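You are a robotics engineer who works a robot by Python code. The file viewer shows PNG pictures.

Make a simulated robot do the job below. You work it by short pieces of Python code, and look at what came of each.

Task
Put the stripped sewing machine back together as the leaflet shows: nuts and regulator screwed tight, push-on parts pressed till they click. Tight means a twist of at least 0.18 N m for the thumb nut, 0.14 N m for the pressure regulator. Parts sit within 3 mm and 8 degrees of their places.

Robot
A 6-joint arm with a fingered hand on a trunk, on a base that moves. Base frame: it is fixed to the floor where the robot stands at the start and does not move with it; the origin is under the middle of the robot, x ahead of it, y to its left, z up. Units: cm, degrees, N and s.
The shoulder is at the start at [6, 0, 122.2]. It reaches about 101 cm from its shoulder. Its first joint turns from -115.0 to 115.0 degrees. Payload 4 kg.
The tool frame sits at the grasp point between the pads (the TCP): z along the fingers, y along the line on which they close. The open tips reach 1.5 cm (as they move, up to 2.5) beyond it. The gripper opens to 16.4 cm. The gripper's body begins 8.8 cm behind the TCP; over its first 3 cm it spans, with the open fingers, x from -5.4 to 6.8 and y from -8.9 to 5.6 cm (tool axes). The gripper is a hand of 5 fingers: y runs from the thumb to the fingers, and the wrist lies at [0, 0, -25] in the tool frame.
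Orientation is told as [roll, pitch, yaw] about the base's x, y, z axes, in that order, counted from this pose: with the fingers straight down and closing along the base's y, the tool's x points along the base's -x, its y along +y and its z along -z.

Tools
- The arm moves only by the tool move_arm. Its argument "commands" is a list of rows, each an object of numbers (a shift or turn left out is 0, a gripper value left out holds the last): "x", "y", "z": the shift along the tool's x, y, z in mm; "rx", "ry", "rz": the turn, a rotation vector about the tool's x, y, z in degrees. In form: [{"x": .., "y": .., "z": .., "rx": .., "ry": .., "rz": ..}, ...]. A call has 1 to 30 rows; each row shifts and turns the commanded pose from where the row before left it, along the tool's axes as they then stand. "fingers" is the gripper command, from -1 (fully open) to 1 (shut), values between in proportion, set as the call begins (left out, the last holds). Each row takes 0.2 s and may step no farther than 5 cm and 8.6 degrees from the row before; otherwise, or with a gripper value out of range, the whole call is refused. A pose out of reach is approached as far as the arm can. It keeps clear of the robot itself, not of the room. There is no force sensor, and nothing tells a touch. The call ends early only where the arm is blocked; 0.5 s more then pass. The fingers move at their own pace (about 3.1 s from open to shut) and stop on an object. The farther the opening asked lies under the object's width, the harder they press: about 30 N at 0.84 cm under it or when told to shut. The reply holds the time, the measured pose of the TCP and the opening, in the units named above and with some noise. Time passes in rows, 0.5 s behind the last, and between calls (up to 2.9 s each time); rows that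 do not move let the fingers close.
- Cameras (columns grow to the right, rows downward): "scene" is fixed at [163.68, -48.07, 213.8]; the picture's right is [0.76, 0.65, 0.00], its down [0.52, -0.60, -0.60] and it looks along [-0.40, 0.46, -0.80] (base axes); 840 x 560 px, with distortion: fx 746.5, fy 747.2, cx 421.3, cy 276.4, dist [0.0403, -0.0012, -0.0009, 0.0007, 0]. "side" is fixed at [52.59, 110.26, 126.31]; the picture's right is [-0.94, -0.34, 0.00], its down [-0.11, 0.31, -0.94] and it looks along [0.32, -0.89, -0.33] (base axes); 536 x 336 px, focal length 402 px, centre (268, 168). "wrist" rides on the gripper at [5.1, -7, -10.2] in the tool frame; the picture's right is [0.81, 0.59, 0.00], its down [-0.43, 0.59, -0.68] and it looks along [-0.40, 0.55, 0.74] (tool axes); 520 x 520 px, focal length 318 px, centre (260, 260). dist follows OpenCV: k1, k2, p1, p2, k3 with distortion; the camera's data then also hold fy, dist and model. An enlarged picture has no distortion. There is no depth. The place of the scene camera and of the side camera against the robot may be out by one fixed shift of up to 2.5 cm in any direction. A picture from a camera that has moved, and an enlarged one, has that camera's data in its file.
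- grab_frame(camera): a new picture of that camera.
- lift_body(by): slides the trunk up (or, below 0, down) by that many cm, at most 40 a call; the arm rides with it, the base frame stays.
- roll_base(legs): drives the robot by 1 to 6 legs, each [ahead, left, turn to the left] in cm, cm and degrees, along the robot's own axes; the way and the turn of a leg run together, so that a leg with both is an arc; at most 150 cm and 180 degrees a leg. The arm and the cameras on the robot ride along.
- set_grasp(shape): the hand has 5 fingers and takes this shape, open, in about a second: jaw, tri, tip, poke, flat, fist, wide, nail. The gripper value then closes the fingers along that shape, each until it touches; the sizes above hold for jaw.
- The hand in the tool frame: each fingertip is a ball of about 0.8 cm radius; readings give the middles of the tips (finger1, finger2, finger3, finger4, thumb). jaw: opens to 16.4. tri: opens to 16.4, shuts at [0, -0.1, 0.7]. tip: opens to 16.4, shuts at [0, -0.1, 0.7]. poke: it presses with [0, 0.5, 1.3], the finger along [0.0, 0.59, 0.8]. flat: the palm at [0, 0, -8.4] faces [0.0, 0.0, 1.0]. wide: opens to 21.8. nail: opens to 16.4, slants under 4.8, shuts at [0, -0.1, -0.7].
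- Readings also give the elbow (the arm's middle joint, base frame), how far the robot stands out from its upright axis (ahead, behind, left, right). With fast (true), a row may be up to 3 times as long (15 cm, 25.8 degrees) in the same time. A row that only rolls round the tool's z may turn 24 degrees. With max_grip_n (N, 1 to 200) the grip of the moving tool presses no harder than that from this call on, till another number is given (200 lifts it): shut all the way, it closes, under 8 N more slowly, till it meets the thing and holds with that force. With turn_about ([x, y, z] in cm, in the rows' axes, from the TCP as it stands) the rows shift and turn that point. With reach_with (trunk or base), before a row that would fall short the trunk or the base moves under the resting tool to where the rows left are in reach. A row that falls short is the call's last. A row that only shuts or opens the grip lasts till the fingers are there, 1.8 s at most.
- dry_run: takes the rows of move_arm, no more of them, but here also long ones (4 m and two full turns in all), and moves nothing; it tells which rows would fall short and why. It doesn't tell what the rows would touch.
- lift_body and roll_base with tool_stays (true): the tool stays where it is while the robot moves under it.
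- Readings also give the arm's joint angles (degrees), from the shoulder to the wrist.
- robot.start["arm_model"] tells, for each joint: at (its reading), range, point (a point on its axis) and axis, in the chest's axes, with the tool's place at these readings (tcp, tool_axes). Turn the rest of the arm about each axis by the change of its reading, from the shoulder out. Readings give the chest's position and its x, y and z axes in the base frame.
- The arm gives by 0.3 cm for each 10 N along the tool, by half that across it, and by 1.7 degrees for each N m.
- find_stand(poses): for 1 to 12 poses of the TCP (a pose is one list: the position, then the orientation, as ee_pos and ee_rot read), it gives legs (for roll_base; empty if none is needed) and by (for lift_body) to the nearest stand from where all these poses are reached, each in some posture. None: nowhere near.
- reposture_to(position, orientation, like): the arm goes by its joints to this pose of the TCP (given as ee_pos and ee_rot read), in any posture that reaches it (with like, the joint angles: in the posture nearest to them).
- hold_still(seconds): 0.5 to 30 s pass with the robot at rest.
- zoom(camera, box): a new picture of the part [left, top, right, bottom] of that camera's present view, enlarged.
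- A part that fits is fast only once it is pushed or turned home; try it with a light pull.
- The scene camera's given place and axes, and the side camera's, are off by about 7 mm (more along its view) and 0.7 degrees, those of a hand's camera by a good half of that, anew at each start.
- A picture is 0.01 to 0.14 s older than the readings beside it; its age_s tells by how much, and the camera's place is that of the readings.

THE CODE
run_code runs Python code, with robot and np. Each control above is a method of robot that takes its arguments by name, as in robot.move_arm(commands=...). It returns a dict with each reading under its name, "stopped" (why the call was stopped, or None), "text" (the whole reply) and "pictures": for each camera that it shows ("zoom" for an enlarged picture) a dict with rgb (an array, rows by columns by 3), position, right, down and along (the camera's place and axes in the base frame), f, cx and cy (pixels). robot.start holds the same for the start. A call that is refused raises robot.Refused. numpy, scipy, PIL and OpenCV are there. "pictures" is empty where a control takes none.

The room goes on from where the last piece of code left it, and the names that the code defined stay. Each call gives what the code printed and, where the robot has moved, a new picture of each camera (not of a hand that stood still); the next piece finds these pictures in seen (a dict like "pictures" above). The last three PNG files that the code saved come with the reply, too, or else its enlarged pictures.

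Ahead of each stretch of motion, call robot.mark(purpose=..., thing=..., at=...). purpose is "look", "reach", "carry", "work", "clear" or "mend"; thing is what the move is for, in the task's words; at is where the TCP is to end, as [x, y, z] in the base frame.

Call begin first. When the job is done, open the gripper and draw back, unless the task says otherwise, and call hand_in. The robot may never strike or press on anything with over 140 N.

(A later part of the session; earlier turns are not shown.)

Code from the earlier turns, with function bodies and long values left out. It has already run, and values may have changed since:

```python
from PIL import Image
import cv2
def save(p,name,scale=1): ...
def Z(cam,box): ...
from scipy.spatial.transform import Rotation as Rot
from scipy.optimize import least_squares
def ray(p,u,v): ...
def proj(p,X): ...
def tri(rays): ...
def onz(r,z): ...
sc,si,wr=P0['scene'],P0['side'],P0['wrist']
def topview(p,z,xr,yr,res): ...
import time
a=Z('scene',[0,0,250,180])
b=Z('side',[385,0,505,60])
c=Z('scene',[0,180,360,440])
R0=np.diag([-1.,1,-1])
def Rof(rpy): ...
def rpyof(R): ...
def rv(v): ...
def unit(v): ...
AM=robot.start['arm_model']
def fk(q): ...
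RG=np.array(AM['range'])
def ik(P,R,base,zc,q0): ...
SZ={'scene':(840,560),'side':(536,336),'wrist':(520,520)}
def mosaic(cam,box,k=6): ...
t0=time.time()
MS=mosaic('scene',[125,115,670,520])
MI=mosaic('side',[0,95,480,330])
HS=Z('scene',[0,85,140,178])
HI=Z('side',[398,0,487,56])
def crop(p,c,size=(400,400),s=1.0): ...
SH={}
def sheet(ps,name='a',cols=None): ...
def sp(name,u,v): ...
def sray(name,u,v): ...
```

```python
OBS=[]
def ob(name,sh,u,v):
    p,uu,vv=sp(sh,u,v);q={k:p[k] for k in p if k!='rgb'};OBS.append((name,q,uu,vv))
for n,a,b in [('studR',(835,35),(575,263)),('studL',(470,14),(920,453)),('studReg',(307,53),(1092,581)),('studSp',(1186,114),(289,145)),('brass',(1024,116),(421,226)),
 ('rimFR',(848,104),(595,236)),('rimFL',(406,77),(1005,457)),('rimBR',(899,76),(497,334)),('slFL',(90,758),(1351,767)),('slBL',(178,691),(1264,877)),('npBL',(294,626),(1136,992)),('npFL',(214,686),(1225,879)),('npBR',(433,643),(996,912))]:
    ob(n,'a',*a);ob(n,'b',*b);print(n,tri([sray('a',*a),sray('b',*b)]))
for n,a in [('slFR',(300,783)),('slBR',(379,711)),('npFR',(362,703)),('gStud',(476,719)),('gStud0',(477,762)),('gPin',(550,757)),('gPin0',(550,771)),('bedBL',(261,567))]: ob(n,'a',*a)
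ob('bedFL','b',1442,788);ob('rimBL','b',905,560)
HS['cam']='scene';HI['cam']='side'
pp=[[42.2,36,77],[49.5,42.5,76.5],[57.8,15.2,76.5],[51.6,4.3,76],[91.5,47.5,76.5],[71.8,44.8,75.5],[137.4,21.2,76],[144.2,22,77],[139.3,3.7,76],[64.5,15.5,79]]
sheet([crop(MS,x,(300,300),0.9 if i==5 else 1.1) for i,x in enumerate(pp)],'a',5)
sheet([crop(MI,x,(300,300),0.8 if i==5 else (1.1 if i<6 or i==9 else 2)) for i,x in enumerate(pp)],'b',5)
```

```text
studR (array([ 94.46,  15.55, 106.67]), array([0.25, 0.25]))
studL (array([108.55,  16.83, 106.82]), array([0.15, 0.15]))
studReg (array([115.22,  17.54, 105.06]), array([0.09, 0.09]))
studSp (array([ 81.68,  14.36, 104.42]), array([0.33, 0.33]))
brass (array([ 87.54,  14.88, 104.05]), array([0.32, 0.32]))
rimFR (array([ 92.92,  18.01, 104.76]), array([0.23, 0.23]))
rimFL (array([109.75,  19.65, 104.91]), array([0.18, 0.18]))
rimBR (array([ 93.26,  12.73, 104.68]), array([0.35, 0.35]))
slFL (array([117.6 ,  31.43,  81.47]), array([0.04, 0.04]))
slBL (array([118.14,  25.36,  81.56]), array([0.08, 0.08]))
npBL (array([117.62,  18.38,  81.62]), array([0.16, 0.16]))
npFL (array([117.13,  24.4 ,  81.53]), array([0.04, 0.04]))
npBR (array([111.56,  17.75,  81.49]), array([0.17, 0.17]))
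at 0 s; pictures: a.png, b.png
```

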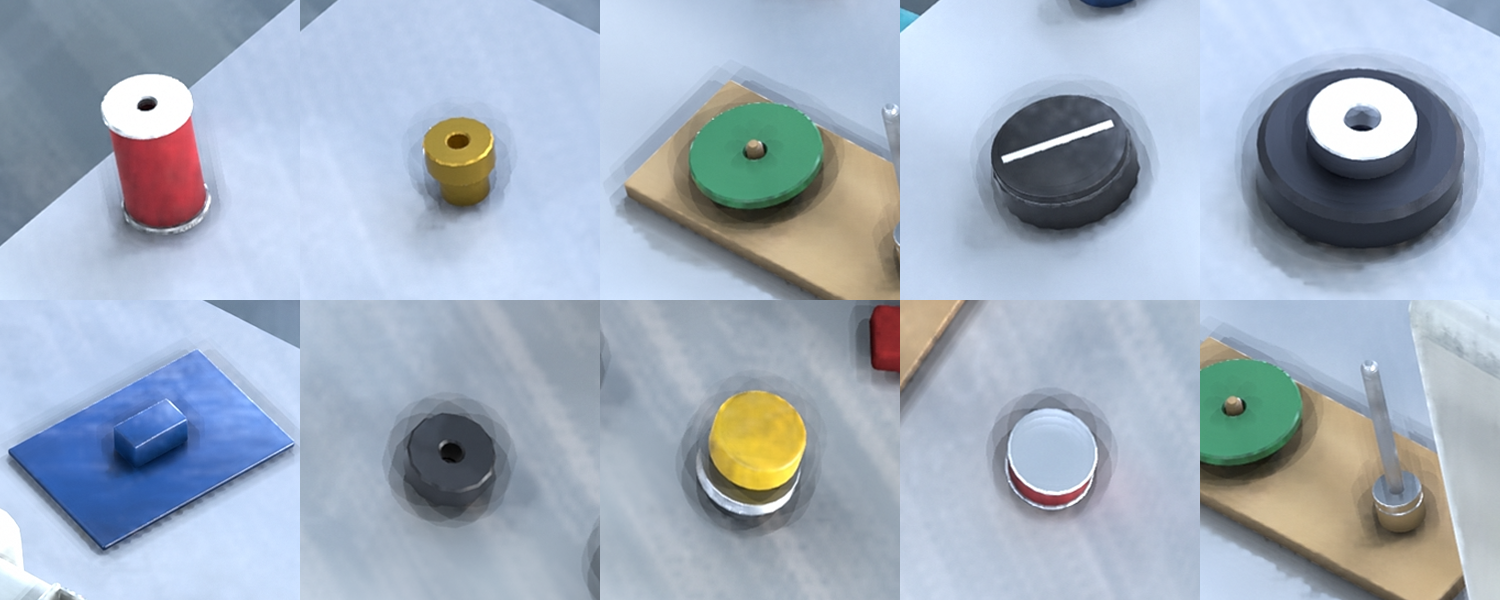

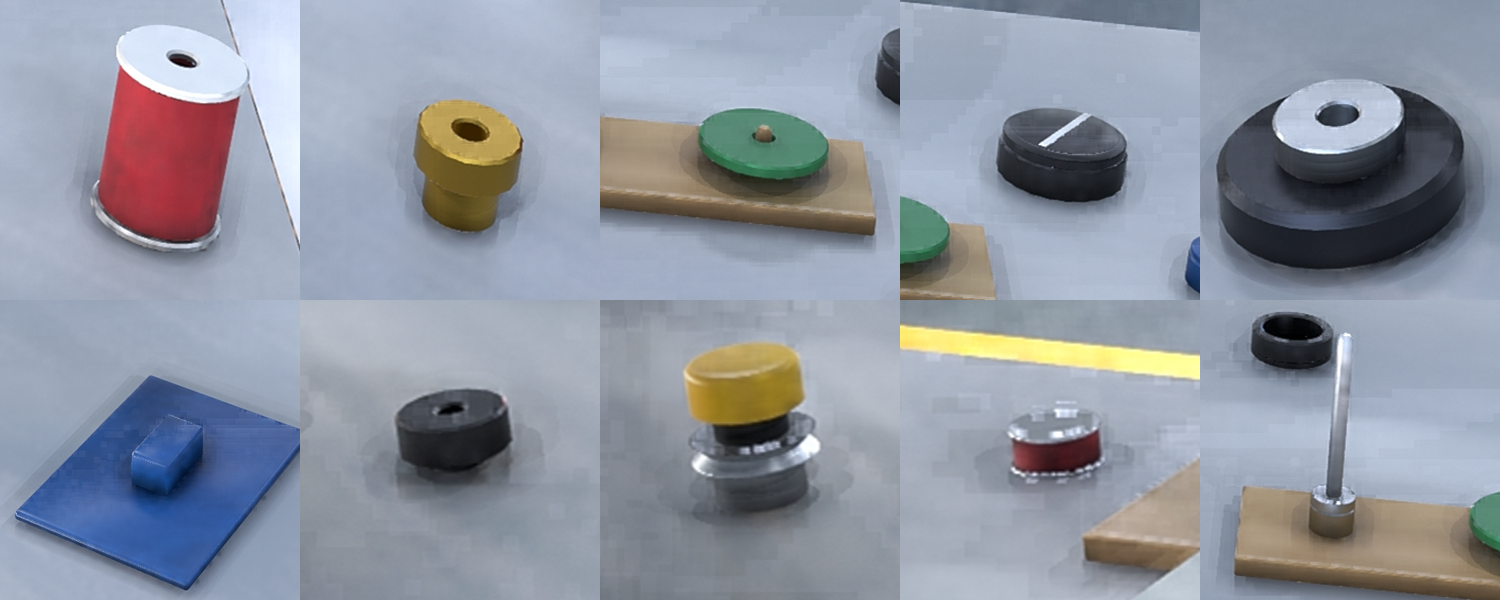

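```python
for n,a,b in [('spoolT',(147,104),(182,60)),('regT',(458,141),(470,130)),('pegT',(755,145),(764,129)),('dialA',(1003,160),(1089,115)),('dialB',(1112,124),(1044,146)),('wheelT',(1362,118),(1338,114)),
 ('fp1',(9,451),None),('fp2',(198,350),(187,586)),('fp3',(294,443),(16,513)),('fp4',(104,547),(151,377)),('nutAT',(450,451),(452,408)),('tensT',(758,431),(743,363)),('bobT',(1053,449),(1054,426)),('pinT',(1370,365),(1346,335))]:
    ob(n,'a',*a)
    if b: ob(n,'b',*b);print(n,tri([sray('a',*a),sray('b',*b)]))
ob('boardA','a',626,185);ob('boardA','b',864,141);ob('boardB','a',731,83);ob('boardB','b',875,214)
MW0=mosaic('wrist',[130,120,430,385],4)
sheet([MW0],'a')
print(MW0['position'],wr['position'],MW0['along'].tolist(),wr['along'].tolist())
a=Z('side',[100,130,300,200]);save(a,'b.png',1.5)
print(onz(ray(si,160,162),20),onz(ray(si,250,165),20),onz(ray(si,160,162),30),onz(ray(si,250,182),30))
```

```text
spoolT (array([42.14, 35.95, 79.87]), array([0.48, 0.48]))
regT (array([49.39, 42.65, 77.12]), array([0.41, 0.41]))
pegT (array([57.74, 15.13, 77.17]), array([0.44, 0.44]))
dialA (array([50.63,  2.6 , 76.72]), array([0.51, 0.51]))
dialB (array([52.28,  6.23, 76.71]), array([0.51, 0.51]))
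wheelT (array([91.64, 47.88, 78.05]), array([0.03, 0.03]))
fp2 (array([68.42, 51.55, 74.77]), array([0.21, 0.21]))
fp3 (array([76.06, 49.9 , 74.89]), array([0.15, 0.15]))
fp4 (array([73.7 , 39.22, 74.94]), array([0.24, 0.24]))
nutAT (array([137.6 ,  20.7 ,  76.93]), array([0., 0.]))
tensT (array([144.38,  21.55,  79.22]), array([0.03, 0.03]))
bobT (array([139.38,   3.46,  76.64]), array([0.1, 0.1]))
pinT (array([65.27, 16.21, 83.9 ]), array([0.43, 0.43]))
[ 43.18 -17.63 132.1 ] [ 43.18 -17.63 132.1 ] [0.3968, 0.5467, -0.7373] [0.3968, 0.5467, -0.7373]
[ 243.91 -154.48   20.  ] [ 171.2  -172.91   20.  ] [ 225.91 -129.58   30.  ] [ 147.11 -114.95   30.  ]
at 0 s; pictures: a.png, b.png
```

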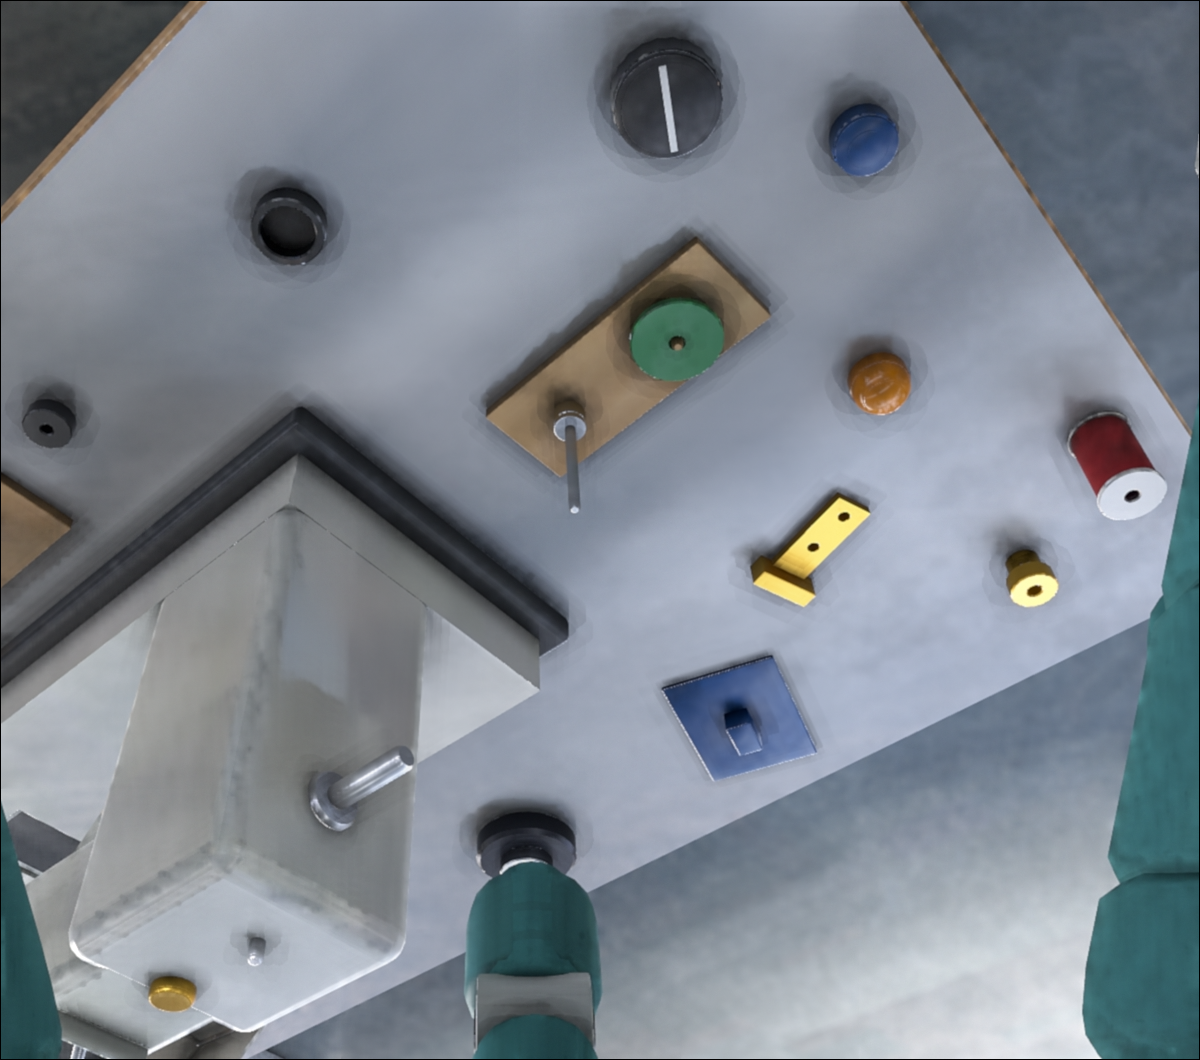

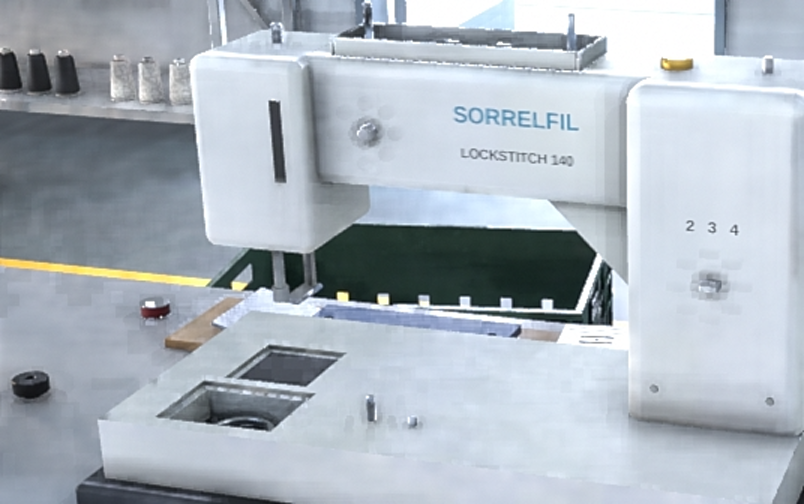

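```python
for n,a in [('spoolT',(1132,496)),('regT',(1034,591)),('pegT',(677,345)),('dialA',(662,66)),('dialB',(674,152)),('pinT',(575,511)),('fp1',(772,656)),('fp2',(817,753)),('fp3',(713,780)),('fp4',(662,688)),
  ('studSp',(254,960)),('brass',(172,997)),('boardA',(696,242)),('boardB',(770,317)),('nutBT',(46,429)),('caseT',(287,233)),('shaftE',(406,757)),('gH1',(813,547)),('gH2',(844,517)),('bedBR',(290,507)),('bedFR',(539,688))]: ob(n,'a',*a)
# fingertips as anchors
st=robot.start;Pt=np.array(st['ee_pos']);Rt=Rof(st['ee_rot']);tips=[Pt+Rt@np.array(t) for t in st['fingertips']]
KNOWN={}
for i,uv in [(0,(1459,384)),(1,(1379,394)),(2,(1011,388)),(3,(915,376)),(4,(1173,374))]:
    ob('tip%d'%i,'c',*uv);KNOWN['tip%d'%i]=(tips[i],0.25)
for i,uv in [(4,(144,437)),(3,(510,455)),(2,(744,226))]: ob('tip%d'%i,'c',*uv)
CORR={'scene':np.zeros(6),'side':np.zeros(6),'wrist':np.zeros(6)}
def camR(p): return np.stack([p['right'],p['down'],p['along']],1)
def corr(p,c=None,dv=None):
    if c is None: c=CORR[p['cam']]
    R=camR(p);o=dict(p);pos=np.array(p['position'])+R@c[:3];R=R@rv(c[3:])
    if dv is not None: pos=pos+dv[:3];R=rv(dv[3:])@R
    o['position']=pos;o['right'],o['down'],o['along']=R.T;o['corr']=True;return o
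def vkey(p): return (p['cam'],)+tuple(np.round(p['position'],2)) if p['cam']=='wrist' else (p['cam'],)
PLANES=[['rimFR','rimFL','rimBR','rimBL'],['slFL','slBL','slFR','slBR','npBL','npFL','npBR','npFR','bedBR','bedFR','bedFL','bedBL','gStud0','gPin0'],['fp1','fp2','fp3','fp4'],['studL','studR'],['boardA','boardB'],['dialA','dialB'],['nutAT','nutBT','nutCT']]
PTS={};DV={}
def BA(verbose=True):
    names=sorted(set(o[0] for o in OBS));cnt={n:len(set(vkey(o[1]) for o in OBS if o[0]==n)) for n in names}
    inpl=set(sum(PLANES,[]));names=[n for n in names if cnt[n]>1 or n in KNOWN or n in inpl]
    obs=[o for o in OBS if o[0] in names];views=sorted(set(vkey(o[1]) for o in obs));wv=[v for v in views if v[0]=='wrist']
    X0=[]
    for n in names:
        rs=[ray(corr(o[1]),o[2],o[3]) for o in obs if o[0]==n]
        X0.append(PTS[n] if n in PTS else KNOWN[n][0] if n in KNOWN else tri(rs)[0] if cnt[n]>1 else onz(rs[0],85))
    ni=np.array([names.index(o[0]) for o in obs]);vi=np.array([views.index(vkey(o[1])) for o in obs])
    xy=np.array([[(o[2]-o[1]['cx'])/o[1]['f'],(o[3]-o[1]['cy'])/o[1]['f']] for o in obs]);vp=[next(o[1] for o in obs if vkey(o[1])==v) for v in views]
    sig=np.array([np.hypot(1.5/o[1]['f'],0.02/np.linalg.norm(X0[i]-o[1]['position'])) for o,i in zip(obs,ni)])
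    cams=['scene','side','wrist'];nw=len(wv)
    def f(x):
        C=x[:18].reshape(3,6);sh=x[18:21];D=x[21:21+6*nw].reshape(-1,6);X=x[21+6*nw:].reshape(-1,3)
        cp=[corr(p,C[cams.index(v[0])],D[wv.index(v)] if v in wv else None) for v,p in zip(views,vp)]
        Rs=np.array([camR(p) for p in cp]);Ps=np.array([p['position'] for p in cp])
        c=np.einsum('nij,ni->nj',Rs[vi],X[ni]-Ps[vi]);r=[((c[:,:2]/c[:,2:]-xy)/sig[:,None]).ravel()]
        for k,p in ((0,MS),(1,MI)): r+=[(C[k,:3]-camR(p).T@sh)/[.5,.5,.9],C[k,3:]/.5]
        r+=[sh/1.3,C[2,:3]/.3,C[2,3:]/.3,(D/[.06,.06,.06,.12,.12,.12]).ravel()]
        for n in KNOWN:
            if n in names: r.append((X[names.index(n)]-KNOWN[n][0])/KNOWN[n][1])
        for pl in PLANES:
            ii=[names.index(n) for n in pl if n in names]
            if len(ii)>1: r.append((X[ii,2]-X[ii,2].mean())/.02)
        return np.concatenate(r)
    x0=np.r_[np.concatenate([CORR[c] for c in cams]),np.zeros(3),np.concatenate([DV.get(v,np.zeros(6)) for v in wv]),np.ravel(X0)]
    s=least_squares(f,x0,loss='soft_l1',f_scale=2,max_nfev=60);x=s.x
    for i,c in enumerate(cams): CORR[c]=x[6*i:6*i+6]
    for i,v in enumerate(wv): DV[v]=x[21+6*i:27+6*i]
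    for n,X in zip(names,x[21+6*nw:].reshape(-1,3)): PTS[n]=X
    e=np.linalg.norm(s.fun[:2*len(obs)].reshape(-1,2),axis=1)
    if verbose: print('rms',np.sqrt((e**2).mean()),CORR,[(o[0],o[1]['cam'],round(x,1)) for o,x in zip(obs,e) if x>3.5])
BA()
for n in PTS: print(n,PTS[n],end='; ')
```

```text
Traceback (most recent call last):
  File "code11", line 52, in <module>
    BA()
    ~~^^
  File "code11", line 21, in BA
    names=sorted(set(o[0] for o in OBS));cnt={n:len(set(vkey(o[1]) for o in OBS if o[0]==n)) for n in names}
                                                    ~~~^^^^^^^^^^^^^^^^^^^^^^^^^^^^^^^^^^^^
  File "code11", line 21, in <genexpr>
    names=sorted(set(o[0] for o in OBS));cnt={n:len(set(vkey(o[1]) for o in OBS if o[0]==n)) for n in names}
                                                        ~~~~^^^^^^
  File "code11", line 17, in vkey
    def vkey(p): return (p['cam'],)+tuple(np.round(p['position'],2)) if p['cam']=='wrist' else (p['cam'],)
                                                                        ~^^^^^^^
KeyError: 'cam'
at 0 s; pictures: none, as the robot has not moved
```

```python
def camof(p):
    if np.allclose(p['position'],sc['position']): return 'scene'
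    if np.allclose(p['position'],si['position']): return 'side'
    return 'wrist'
for o in OBS: o[1]['cam']=camof(o[1])
def Z(cam,box):
    p=dict(robot.zoom(camera=cam,box=[float(b) for b in box])['pictures']['zoom']);p['cam']=cam;return p
def ob(name,sh,u,v):
    p,uu,vv=sp(sh,u,v);p=p.get('raw',p) if False else p
    q={k:p[k] for k in p if k!='rgb'};q['cam']=q.get('cam') or camof(q);OBS.append((name,q,uu,vv))
BA()
for n in PTS: print(n,PTS[n],end='; ')
```

```text
rms 8.51982120192337 {'scene': array([-0.53, -1.43,  1.62, -0.09,  0.17, -0.53]), 'side': array([ 1.27,  1.43,  1.33,  0.53, -0.78,  0.33]), 'wrist': array([-0.  , -0.14, -0.14, -0.26, -0.13, -0.16])} [('rimFL', 'side', np.float64(5.1)), ('slFL', 'side', np.float64(24.8)), ('slBL', 'side', np.float64(21.5)), ('npBL', 'side', np.float64(19.0)), ('npFL', 'side', np.float64(22.1)), ('npBR', 'side', np.float64(22.4)), ('bedBL', 'side', np.float64(7.1)), ('rimBL', 'scene', np.float64(62.9))]
bedBL [119.36  17.74  83.09]; bedBR [77.14  9.06 83.08]; bedFL [120.12  33.21  83.08]; bedFR [74.87 27.59 83.08]; boardA [54.48 12.31 75.6 ]; boardB [53.63 18.11 75.6 ]; bobT [138.56   4.81  77.34]; brass [ 86.85  15.94 103.75]; dialA [51.08  3.41 76.82]; dialB [52.68  7.04 76.83]; fp1 [65.89 41.39 75.23]; fp2 [68.05 52.11 75.22]; fp3 [75.55 50.5  75.24]; fp4 [73.35 39.9  75.23]; gPin0 [98.95 30.42 83.08]; gStud0 [101.7   30.62  83.08]; npBL [117.11  19.02  83.06]; npBR [111.2   18.28  83.06]; npFL [116.57  24.88  83.06]; npFR [108.26  27.6   83.09]; nutAT [136.6   21.89  77.6 ]; nutBT [87.55  0.26 77.61]; pegT [57.91 15.88 77.28]; pinT [65.21 17.06 83.94]; regT [49.52 43.13 77.33]; rimBL [106.2   18.83 104.48]; rimBR [ 92.52  13.85 104.48]; rimFL [108.58  21.02 104.5 ]; rimFR [ 92.08  19.15 104.49]; slBL [117.55  25.86  83.06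]; slBR [107.28  28.    83.08]; slFL [116.98  31.79  83.06]; slFR [106.5   34.12  83.08]; spoolT [42.44 36.42 79.93]; studL [107.47  18.12 106.52]; studR [ 93.65  16.65 106.49]; studReg [114.12  18.8  104.96]; studSp [ 81.11  15.33 104.1 ]; tensT [143.29  22.76  79.87]; tip0 [ 39.34 -13.4  121.05]; tip1 [ 42.55  -3.37 121.04]; tip2 [ 53.35  -3.22 121.19]; tip3 [ 56.71 -13.5  121.33]; tip4 [ 48.1  -19.96 121.2 ]; wheelT [90.81 48.65 78.42];
at 0 s; pictures: none, as the robot has not moved
```

```python
import inspect
def BA(verbose=True):
    names=sorted(set(o[0] for o in OBS));cnt={n:len(set(vkey(o[1]) for o in OBS if o[0]==n)) for n in names}
    inpl=set(sum(PLANES,[]));names=[n for n in names if cnt[n]>1 or n in KNOWN or n in inpl]
    obs=[o for o in OBS if o[0] in names];views=sorted(set(vkey(o[1]) for o in obs));wv=[v for v in views if v[0]=='wrist']
    RS={n:[ray(corr(o[1]),o[2],o[3]) for o in obs if o[0]==n] for n in names};I={}
    for n in names:
        if n in KNOWN: I[n]=np.array(KNOWN[n][0])
        elif cnt[n]>1: I[n]=tri(RS[n])[0]
    for pl in PLANES:
        zz=[I[n][2] for n in pl if n in I]
        for n in pl:
            if n in names and n not in I: I[n]=onz(RS[n][0],np.mean(zz) if zz else 76)
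    X0=[I[n] for n in names]
    ni=np.array([names.index(o[0]) for o in obs]);vi=np.array([views.index(vkey(o[1])) for o in obs])
    xy=np.array([[(o[2]-o[1]['cx'])/o[1]['f'],(o[3]-o[1]['cy'])/o[1]['f']] for o in obs]);vp=[next(o[1] for o in obs if vkey(o[1])==v) for v in views]
    sig=np.array([np.hypot(1.5/o[1]['f'],0.02/np.linalg.norm(X0[i]-o[1]['position'])) for o,i in zip(obs,ni)])
    cams=['scene','side','wrist'];nw=len(wv)
    PI=[[names.index(n) for n in pl if n in names] for pl in PLANES];KI=[(names.index(n),)+KNOWN[n] for n in KNOWN if n in names]
    Rv=np.array([camR(p) for p in vp]);Pv=np.array([p['position'] for p in vp]);ci=[cams.index(v[0]) for v in views];wi=[views.index(v) for v in wv]
    def f(x):
        C=x[:18].reshape(3,6);sh=x[18:21];D=x[21:21+6*nw].reshape(-1,6);X=x[21+6*nw:].reshape(-1,3)
        DD=np.zeros((len(views),6));DD[wi]=D
        Ps=Pv+np.einsum('nij,nj->ni',Rv,C[ci,:3])+DD[:,:3];Rs=rv(DD[:,3:])@Rv@rv(C[ci,3:])
        c=np.einsum('nij,ni->nj',Rs[vi],X[ni]-Ps[vi]);r=[((c[:,:2]/c[:,2:]-xy)/sig[:,None]).ravel()]
        for k,p in ((0,MS),(1,MI)): r+=[(C[k,:3]-camR(p).T@sh)/[.5,.5,.9],C[k,3:]/.5]
        r+=[sh/1.3,C[2,:3]/.3,C[2,3:]/.3,(D/[.06,.06,.06,.12,.12,.12]).ravel()]
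        for i,k,s in KI: r.append((X[i]-k)/s)
        for ii in PI:
            if len(ii)>1: r.append((X[ii,2]-X[ii,2].mean())/.02)
        return np.concatenate(r)
    x0=np.r_[np.concatenate([CORR[c] for c in cams]),np.zeros(3),np.concatenate([DV.get(v,np.zeros(6)) for v in wv]),np.ravel(X0)]
    s=least_squares(f,x0,method='lm');s=least_squares(f,s.x,loss='soft_l1',f_scale=2,max_nfev=30);x=s.x
    for i,c in enumerate(cams): CORR[c]=x[6*i:6*i+6]
    for i,v in enumerate(wv): DV[v]=x[21+6*i:27+6*i]
    for n,X in zip(names,x[21+6*nw:].reshape(-1,3)): PTS[n]=X
    e=np.linalg.norm(s.fun[:2*len(obs)].reshape(-1,2),axis=1)
    if verbose: print('rms %.2f'%np.sqrt((e**2).mean()),CORR,[(o[0],o[1]['cam'],float(round(x,1))) for o,x in zip(obs,e) if x>3.5])
for c in CORR: CORR[c]=np.zeros(6)
DV.clear();BA()
for n in PTS: print(n,PTS[n],end='; ')
```

```text
rms 0.57 {'scene': array([ 0.5 ,  0.79,  1.37,  0.43, -0.12,  0.19]), 'side': array([-0.25,  1.12,  1.21,  0.07, -0.1 , -0.27]), 'wrist': array([-0.09, -0.  , -0.11, -0.06, -0.12,  0.29])} []
bedBL [122.18  13.98  80.84]; bedBR [78.55 10.06 80.84]; bedFL [120.23  33.68  80.84]; bedFR [76.34 29.46 80.84]; boardA [54.41 12.43 75.4 ]; boardB [53.59 18.26 75.41]; bobT [138.81   4.34  75.83]; brass [ 87.35  15.91 103.23]; dialA [50.95  3.52 76.66]; dialB [52.58  7.15 76.66]; fp1 [66.07 41.58 74.82]; fp2 [68.34 52.29 74.82]; fp3 [75.86 50.64 74.82]; fp4 [73.57 40.02 74.82]; gPin0 [100.98  27.48  80.84]; gStud0 [103.8   27.73  80.84]; npBL [117.12  19.28  80.84]; npBR [111.12  18.66  80.84]; npFL [116.61  25.26  80.84]; npFR [110.49  24.68  80.84]; nutAT [136.98  21.5   76.14]; nutBT [88.64  0.62 76.14]; pegT [57.9  15.99 77.04]; pinT [65.34 17.15 83.62]; regT [49.68 43.38 77.23]; rimBL [109.63  15.39 103.86]; rimBR [ 93.05  13.74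 103.85]; rimFL [109.32  20.69 103.86]; rimFR [ 92.65  19.05 103.86]; slBL [117.61  26.21  80.84]; slBR [109.5   25.09  80.84]; slFL [117.05  32.24  80.83]; slFR [108.73  31.46  80.84]; spoolT [42.55 36.68 79.94]; studL [108.15  17.88 105.76]; studR [ 94.2   16.59 105.76]; studReg [114.78  18.56 104.  ]; studSp [ 81.58  15.35 103.66]; tensT [143.73  22.33  78.35]; tip0 [ 39.69 -13.43 121.25]; tip1 [ 42.99  -3.39 121.21]; tip2 [ 53.84  -3.12 121.21]; tip3 [ 57.13 -13.46 121.28]; tip4 [ 48.43 -19.9  121.28]; wheelT [91.24 48.66 77.73];
at 0 s; pictures: none, as the robot has not moved
```

```python
class St: pass
G=St();G.r=robot.start;G.P=np.array(G.r['ee_pos']);G.R=Rof(G.r['ee_rot']);G.log=[]
def meas(): return np.array(G.r['ee_pos']),Rof(G.r['ee_rot'])
def sync(): G.P,G.R=meas()
def rep(r=None):
    r=r or G.r;P,R=np.array(r['ee_pos']),Rof(r['ee_rot'])
    print('t',r['time'],'pos',P,'rot',r['ee_rot'],'w',r['width'],'err',P-G.P,np.degrees(Rot.from_matrix(R@G.R.T).as_rotvec()),'q',r['joint angles'],'stop',r['stopped'])
def dense(wps,blend=4.0,P=None,R=None):
    Ps=[G.P if P is None else P]+[np.array(w[0],float) for w in wps];Rs=[G.R if R is None else R]
    for w in wps: Rs.append(Rs[-1] if len(w)<2 or w[1] is None else w[1])
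    def lerp(a,b,t): return (a[0]+(b[0]-a[0])*t, Rot.from_rotvec(Rot.from_matrix(b[1]@a[1].T).as_rotvec()*t).as_matrix()@a[1])
    def L(a,b): return max(np.linalg.norm(a[0]-b[0]),np.degrees(Rot.from_matrix(b[1]@a[1].T).magnitude())*.3,1e-6)
    K=list(zip(Ps,Rs));out=[K[0]];cur=K[0]
    for i in range(1,len(K)):
        if i<len(K)-1:
            bl=wps[i-1][2] if len(wps[i-1])>2 else blend
            a=lerp(K[i],K[i-1],min(.5,bl/L(K[i],K[i-1])));b=lerp(K[i],K[i+1],min(.5,bl/L(K[i],K[i+1])))
            out+=[lerp(cur,a,t) for t in np.linspace(0,1,21)[1:]]
            out+=[lerp(lerp(a,K[i],t),lerp(K[i],b,t),t) for t in np.linspace(0,1,13)[1:]];cur=b
        else: out+=[lerp(cur,K[i],t) for t in np.linspace(0,1,21)[1:]]
    return out,lerp
def plan(wps,v=4.5,w=8.0,blend=4.0,ease=True,P=None,R=None,nmin=1):
    D,lerp=dense(wps,blend,P,R)
    s=np.r_[0,np.cumsum([max(np.linalg.norm(a[0]-b[0])/v,np.degrees(Rot.from_matrix(b[1]@a[1].T).magnitude())/w,1e-9) for a,b in zip(D,D[1:])])]
    T=s[-1]
    if ease and T>2:
        n=int(np.ceil(T+1.3));st=np.ones(n);st[0]=.6;st[-1]=.3;st[-2]=min(st[-2],.75)
        while st.sum()<T: st=np.insert(st,1,1.)
    else: st=np.ones(max(1,int(np.ceil(T-1e-6))))
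    if len(st)<nmin: st=np.ones(nmin)
    ts=np.cumsum(st)/st.sum()*T;out=[]
    for t in ts:
        i=min(len(s)-2,max(0,np.searchsorted(s,t)-1));out.append(lerp(D[i],D[i+1],min(1,(t-s[i])/(s[i+1]-s[i]))))
    return out
def torows(poses,P=None,R=None):
    P=G.P if P is None else P;R=G.R if R is None else R;rows=[]
    for p,r in poses:
        d=R.T@(p-P)*10;a=np.degrees(Rot.from_matrix(R.T@r).as_rotvec())
        rows.append({k:round(float(x),4) for k,x in zip(('x','y','z','rx','ry','rz'),np.r_[d,a])});P,R=p,r
    return rows
def run(poses,quiet=False,**kw):
    nc=int(np.ceil(len(poses)/30));m=int(np.ceil(len(poses)/nc))
    for i in range(0,len(poses),m):
        ch=poses[i:i+m];G.r=robot.move_arm(commands=torows(ch),**kw);G.P,G.R=ch[-1];G.log.append((G.P,G.R,{k:v for k,v in G.r.items() if k!='pictures'}))
        if G.r['stopped']:
            rep();print(G.r['text'][:400]);sync();raise RuntimeError('stopped')
    if not quiet: rep()
    return G.r
def go(wps,v=4.5,w=8.0,blend=4.0,ease=True,nmin=1,**kw): return run(plan(wps,v,w,blend,ease,nmin=nmin),**kw)
def basepose():
    c=G.r['chest position'];ax=G.r['chest axes'];return np.array([c[0],c[1],np.degrees(np.arctan2(ax[0][1],ax[0][0]))]),c[2]
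def chk(poses,base=None,zc=None,q=None,every=1,show=True):
    b,z=basepose();base=b if base is None else base;zc=z if zc is None else zc;q=G.r['joint angles'] if q is None else q;out=[]
    for i,(p,r) in enumerate(poses):
        q,e,pts=ik(p,r,base,zc,q);out.append((q,e,pts))
        if show and (i%every==0 or i==len(poses)-1 or e>.05): print(i,p.round(1),q.round(0),'e%.2f'%e)
    return out
def minrot(a,b):
    a,b=unit(a),unit(b);ax=np.cross(a,b);return Rot.from_rotvec(unit(ax)*np.arccos(np.clip(a@b,-1,1))).as_matrix()
def mark(purpose,thing,at): robot.mark(purpose=purpose,thing=thing,at=[float(x) for x in at])
CAMT=np.array([5.1,-7,-10.2])
cam=np.array([80,95,118.]);d=unit(np.array([152,46,89])-cam)
Rl=minrot(ray(wr,275,190)[1],d)@G.R;Pl=cam-Rl@CAMT;print(Pl,rpyof(Rl),Rl[:,2])
_=chk(plan([(Pl-[0,65,0],Rl)]),every=3)
```

```text
[ 91.79  89.29 115.29] [-40.91 -55.73 -19.76] [ 0.37 -0.83 -0.43]
0 [ 50.5  -9.  121.7] [ 10.   2.   0. 109.  -2.  67. -98.] e0.00
3 [ 60.8  -0.7 120.1] [ -6.  12.   0. 101. -19.  58. -64.] e0.00
6 [ 71.    7.6 118.5] [-19.  31.   0.  81. -38.  63. -35.] e0.00
9 [ 81.3  15.9 116.9] [-26.  61.   0.  38. -50.  81. -25.] e0.15
10 [ 84.8  18.6 116.4] [-28.  69.   0.  29. -55.  81. -22.] e2.91
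11 [ 88.2  21.4 115.8] [-29.  75.   0.  20. -60.  81. -20.] e6.10
12 [ 90.8  23.5 115.5] [-30.  79.   0.  15. -64.  81. -18.] e8.80
13 [ 91.8  24.3 115.3] [-30.  80.   0.  14. -66.  81. -18.] e9.94
at 0 s; pictures: none, as the robot has not moved
```

```python
for a in range(-120,121,20):
    R=rv(d*a)@Rl;P=cam-R@CAMT
    q,e,_=ik(P,R,[0,65,0],122.2,[-20,50,0,50,0,50,-100])
    print(a,P.round(0),R[:,2],q.round(0),round(e,2),np.degrees(Rot.from_matrix(R@G.R.T).magnitude()).round(0))
```

```text
-120 [ 90.  89. 112.] [ 0.86 -0.47  0.2 ] [ -30.   80.    0.   42. -118.   70.  -91.] 0.0 134.0
-100 [ 90.  89. 112.] [ 0.77 -0.61  0.2 ] [ -31.   95.    0.   12. -108.   73.  -91.] 1.51 119.0
-80 [ 91.  90. 112.] [ 0.66 -0.74  0.15] [ -32.   93.    0.   12. -101.   77.  -77.] 4.77 106.0
-60 [ 91.  90. 113.] [ 0.55 -0.83  0.04] [-32.  91.   0.  12. -94.  80. -63.] 7.42 94.0
-40 [ 92.  90. 114.] [ 0.46 -0.88 -0.1 ] [-32.  87.   0.  12. -85.  81. -48.] 9.3 84.0
-20 [ 92.  90. 115.] [ 0.4  -0.88 -0.26] [-31.  83.   0.  14. -75.  81. -32.] 10.2 78.0
0 [ 92.  89. 115.] [ 0.37 -0.83 -0.43] [-30.  80.   0.  14. -66.  81. -18.] 9.99 76.0
20 [ 92.  89. 116.] [ 0.37 -0.73 -0.57] [-29.  79.   0.  12. -56.  81.  -4.] 8.75 78.0
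40 [ 91.  88. 116.] [ 0.42 -0.6  -0.68] [-27.  76.   0.  12. -47.  77.  10.] 6.62 84.0
60 [ 91.  87. 116.] [ 0.49 -0.46 -0.74] [-25.  75.   0.  12. -40.  73.  24.] 3.75 94.0
80 [ 90.  87. 116.] [ 0.59 -0.31 -0.75] [-23.  75.   0.  12. -34.  68.  38.] 0.35 106.0
100 [ 90.  86. 115.] [ 0.7  -0.18 -0.69] [-21.  55.   0.  50. -39.  42.  66.] 0.0 119.0
120 [ 89.  86. 115.] [ 0.8  -0.09 -0.59] [-20.  49.   0.  66. 123. -26. -78.] 0.0 134.0
at 0 s; pictures: none, as the robot has not moved
```

```python
cam=np.array([84,97,120.]);d=unit(np.array([152,46,89])-cam)
Rl=minrot(ray(wr,265,105)[1],d)@G.R
for a in range(-60,81,20):
    R=rv(d*a)@Rl;P=cam-R@CAMT
    q,e,_=ik(P,R,[2,78,0],122.2,[-20,50,0,50,0,50,-100])
    print(a,P.round(0),R[:,2],q.round(0),round(e,2),np.degrees(Rot.from_matrix(R@G.R.T).magnitude()).round(0))
```

```text
-60 [ 94.  94. 112.] [ 0.68 -0.73 -0.12] [-26.  89.   0.  12. -87.  71. -78.] 1.28 91.0
-40 [ 95.  94. 114.] [ 0.62 -0.77 -0.18] [-26.  87.   0.  12. -82.  72. -63.] 3.44 81.0
-20 [ 96.  95. 115.] [ 0.57 -0.78 -0.27] [-26.  84.   0.  12. -76.  72. -47.] 4.87 74.0
0 [ 97.  94. 117.] [ 0.54 -0.76 -0.36] [-25.  81.   0.  12. -69.  72. -32.] 5.47 72.0
20 [ 97.  93. 119.] [ 0.53 -0.72 -0.45] [-23.  79.   0.  12. -63.  72. -17.] 5.2 74.0
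40 [ 96.  92. 120.] [ 0.55 -0.65 -0.53] [-22.  76.   0.  12. -57.  71.  -2.] 4.07 81.0
60 [ 96.  90. 121.] [ 0.58 -0.57 -0.58] [-20.  75.   0.  12. -51.  69.  13.] 2.16 91.0
80 [ 95.  89. 121.] [ 0.63 -0.49 -0.6 ] [-18.  67.   0.  24. -48.  62.  33.] 0.0 103.0
at 0 s; pictures: none, as the robot has not moved
```

```python
cam=np.array([76,93,119.]);d=unit(np.array([152,46,89])-cam)
Rl=minrot(ray(wr,265,105)[1],d)@G.R;Pl=cam-Rl@CAMT
print(ik(Pl,Rl,[0,76,0],122.2,[-20,50,0,50,0,50,-100])[:2])
mark('look','leaflet',Pl)
G.r=robot.roll_base(legs=[[0,76,0]]);sync();rep();print(G.r['text'])
go([(Pl,Rl)])
print(G.r['text'])
```

```text
(array([-25.66,  72.85,   0.  ,  27.07, -70.45,  72.39, -21.83]), np.float64(5.24417722133084e-10))
t 4.4 pos [ 48.12  66.93 121.99] rot [0.0, 0.1, 1.0] w 16.39 err [0. 0. 0.] [0. 0. 0.] q [14.1, 0.9, 0.0, 109.4, -0.1, 69.7, -104.1] stop None
time: 4.4
ee_pos: [48.12, 66.93, 121.99]
ee_rot: [0.0, 0.1, 1.0]
width: 16.39
shape: jaw
fingertips: [[8.53, -2.81, 0.75], [5.31, 7.24, 0.77], [-5.3, 7.3, 0.75], [-8.5, -2.84, 0.71], [-0.04, -9.01, 0.69]]
joint angles: [14.1, 0.9, 0.0, 109.4, -0.1, 69.7, -104.1]
elbow: [10.22, 75.63, 157.75]
trunk travel left (down, up): [-75.0, 24.0]
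robot x, y, heading: [-0.47, 76.65, 1.0]
stands out: [58.2, 30.8, 30.8, 30.8]
chest position: [-0.4, 76.85, 122.19]
chest axes: [[0.9999, 0.0164, -0.0009], [-0.0164, 0.9999, -0.0001], [0.0008, 0.0001, 1.0]]
t 8.1 pos [ 88.96  90.88 116.67] rot [-47.7, -57.0, 3.2] w 16.39 err [-0.06 -0.08 -0.04] [ 0.07 -0.05 -0.31] q [-23.7, 70.1, 0.0, 31.8, -71.2, 70.8, -19.8] stop None
time: 8.1
ee_pos: [88.96, 90.88, 116.67]
ee_rot: [-47.7, -57.0, 3.2]
width: 16.39
shape: jaw
fingertips: [[8.58, -2.74, 0.7], [5.31, 7.24, 0.77], [-5.3, 7.3, 0.75], [-8.61, -2.77, 0.75], [-0.04, -9.01, 0.69]]
joint angles: [-23.7, 70.1, 0.0, 31.8, -71.2, 70.8, -19.8]
elbow: [36.68, 91.6, 130.52]
joints allow a turn about the tool's z of: [190.0, -150.0]
trunk travel left (down, up): [-75.0, 24.0]
robot x, y, heading: [-0.47, 76.65, 1.0]
stands out: [98.5, 30.8, 36.6, 30.8]
chest position: [-0.28, 77.11, 122.14]
chest axes: [[0.9999, 0.0164, -0.0024], [-0.0164, 0.9999, -0.0019], [0.0023, 0.002, 1.0]]
at 8 s; pictures: scene, wrist, side
```

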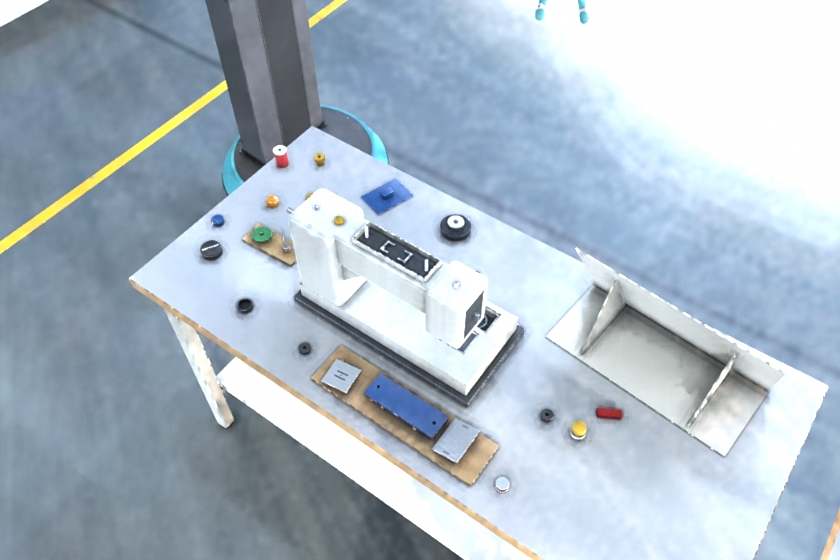

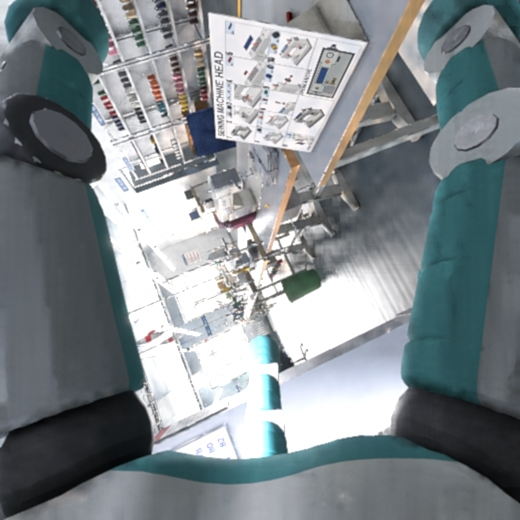

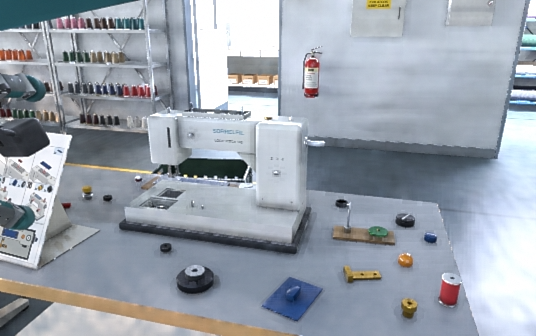

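```python
ML=mosaic('wrist',[200,5,375,165],6)
def w2m(u,v,src,dst):
    o,dd=ray(src,u,v);return proj(dst,o+dd*100)
pw=seen['wrist']
cs=np.array([w2m(*c,pw,ML) for c in [(226,141),(208,13),(367,41),(312,152)]],np.float32)
Hh=cv2.getPerspectiveTransform(cs,np.array([[30,30],[2130,30],[2130,1730],[30,1730]],np.float32))
LEAF=cv2.warpPerspective(ML['rgb'],Hh,(2160,1760),flags=cv2.INTER_CUBIC)
save(LEAF[150:720,30:1400],'a.png');save(LEAF[660:1250,30:1400],'b.png');save(cv2.resize(LEAF,None,fx=.6,fy=.6,interpolation=cv2.INTER_AREA),'c.png')
```

```text
at 8 s; pictures: a.png, b.png, c.png
```

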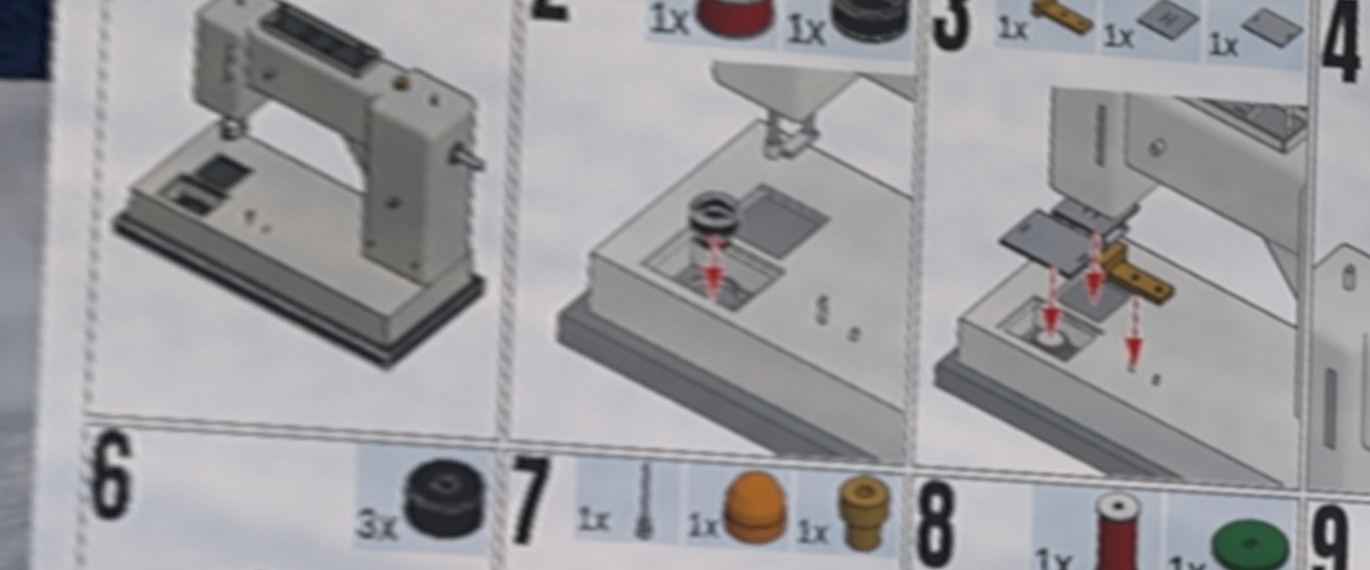

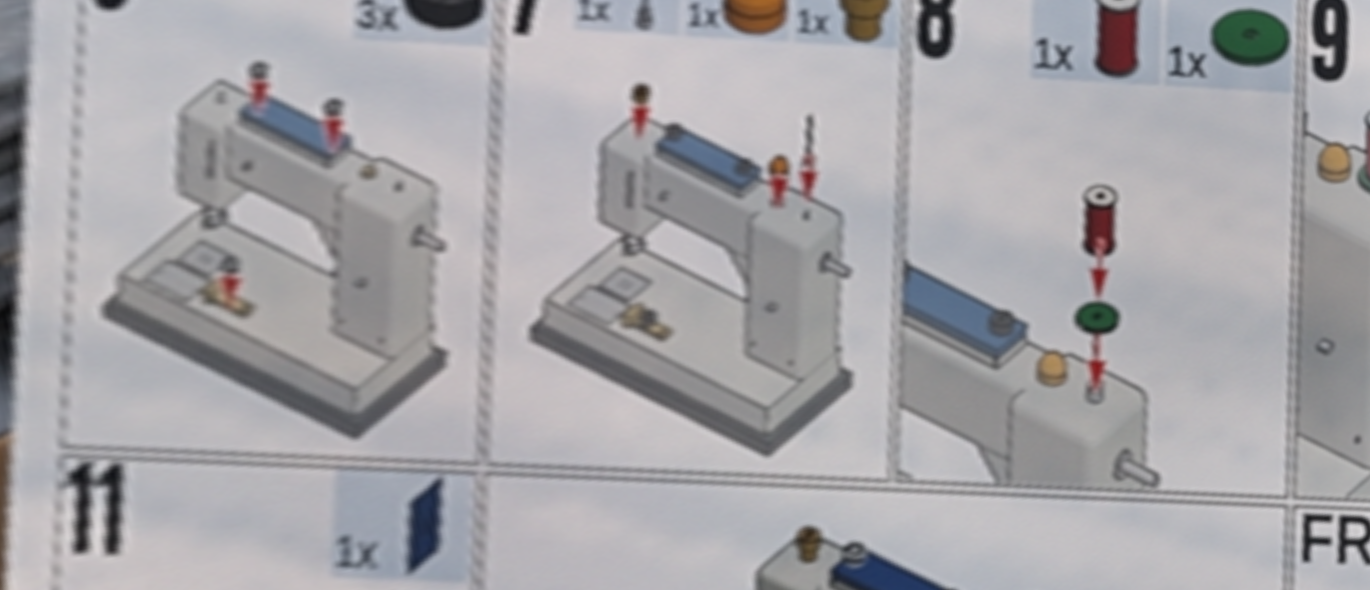

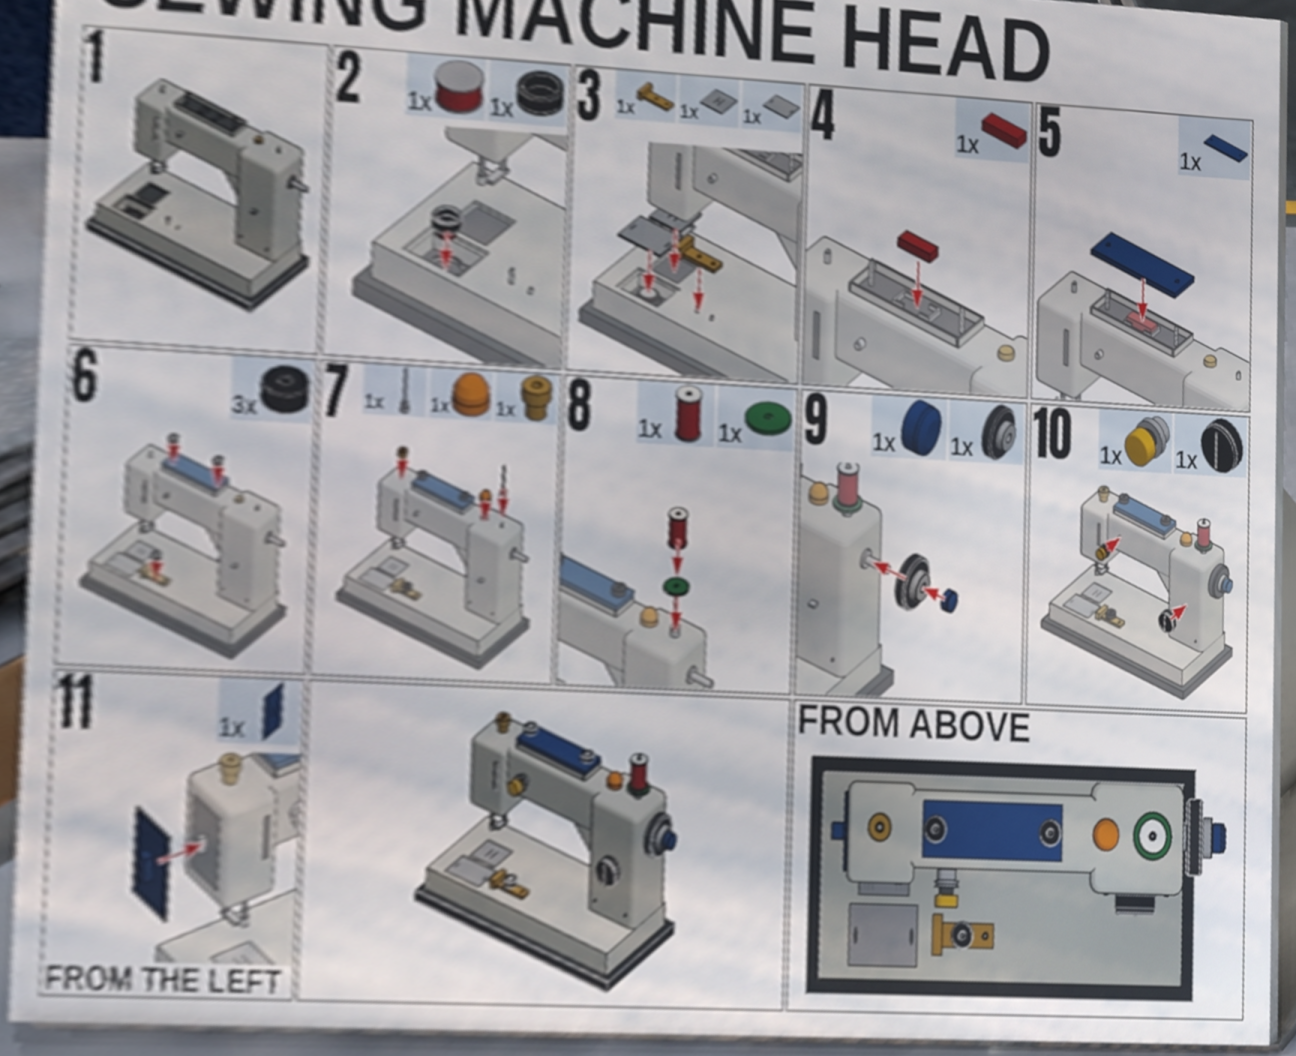

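```python
def lc(x0,y0,x1,y1,s):
    a=LEAF[int(y0/.6):int(y1/.6),int(x0/.6):int(x1/.6)];a=cv2.resize(a,None,fx=s,fy=s,interpolation=cv2.INTER_CUBIC)
    return np.clip((a.astype(float)-20)*1.3,0,255).astype(np.uint8)
save(lc(400,700,700,1000,2),'a.png');save(lc(800,745,1240,1005,1.6),'b.png')
sheet([{'rgb':lc(570,60,810,330,1.7)},{'rgb':lc(50,670,300,960,1.6)}],'c')
```

```text
at 8 s; pictures: a.png, b.png, c.png
```

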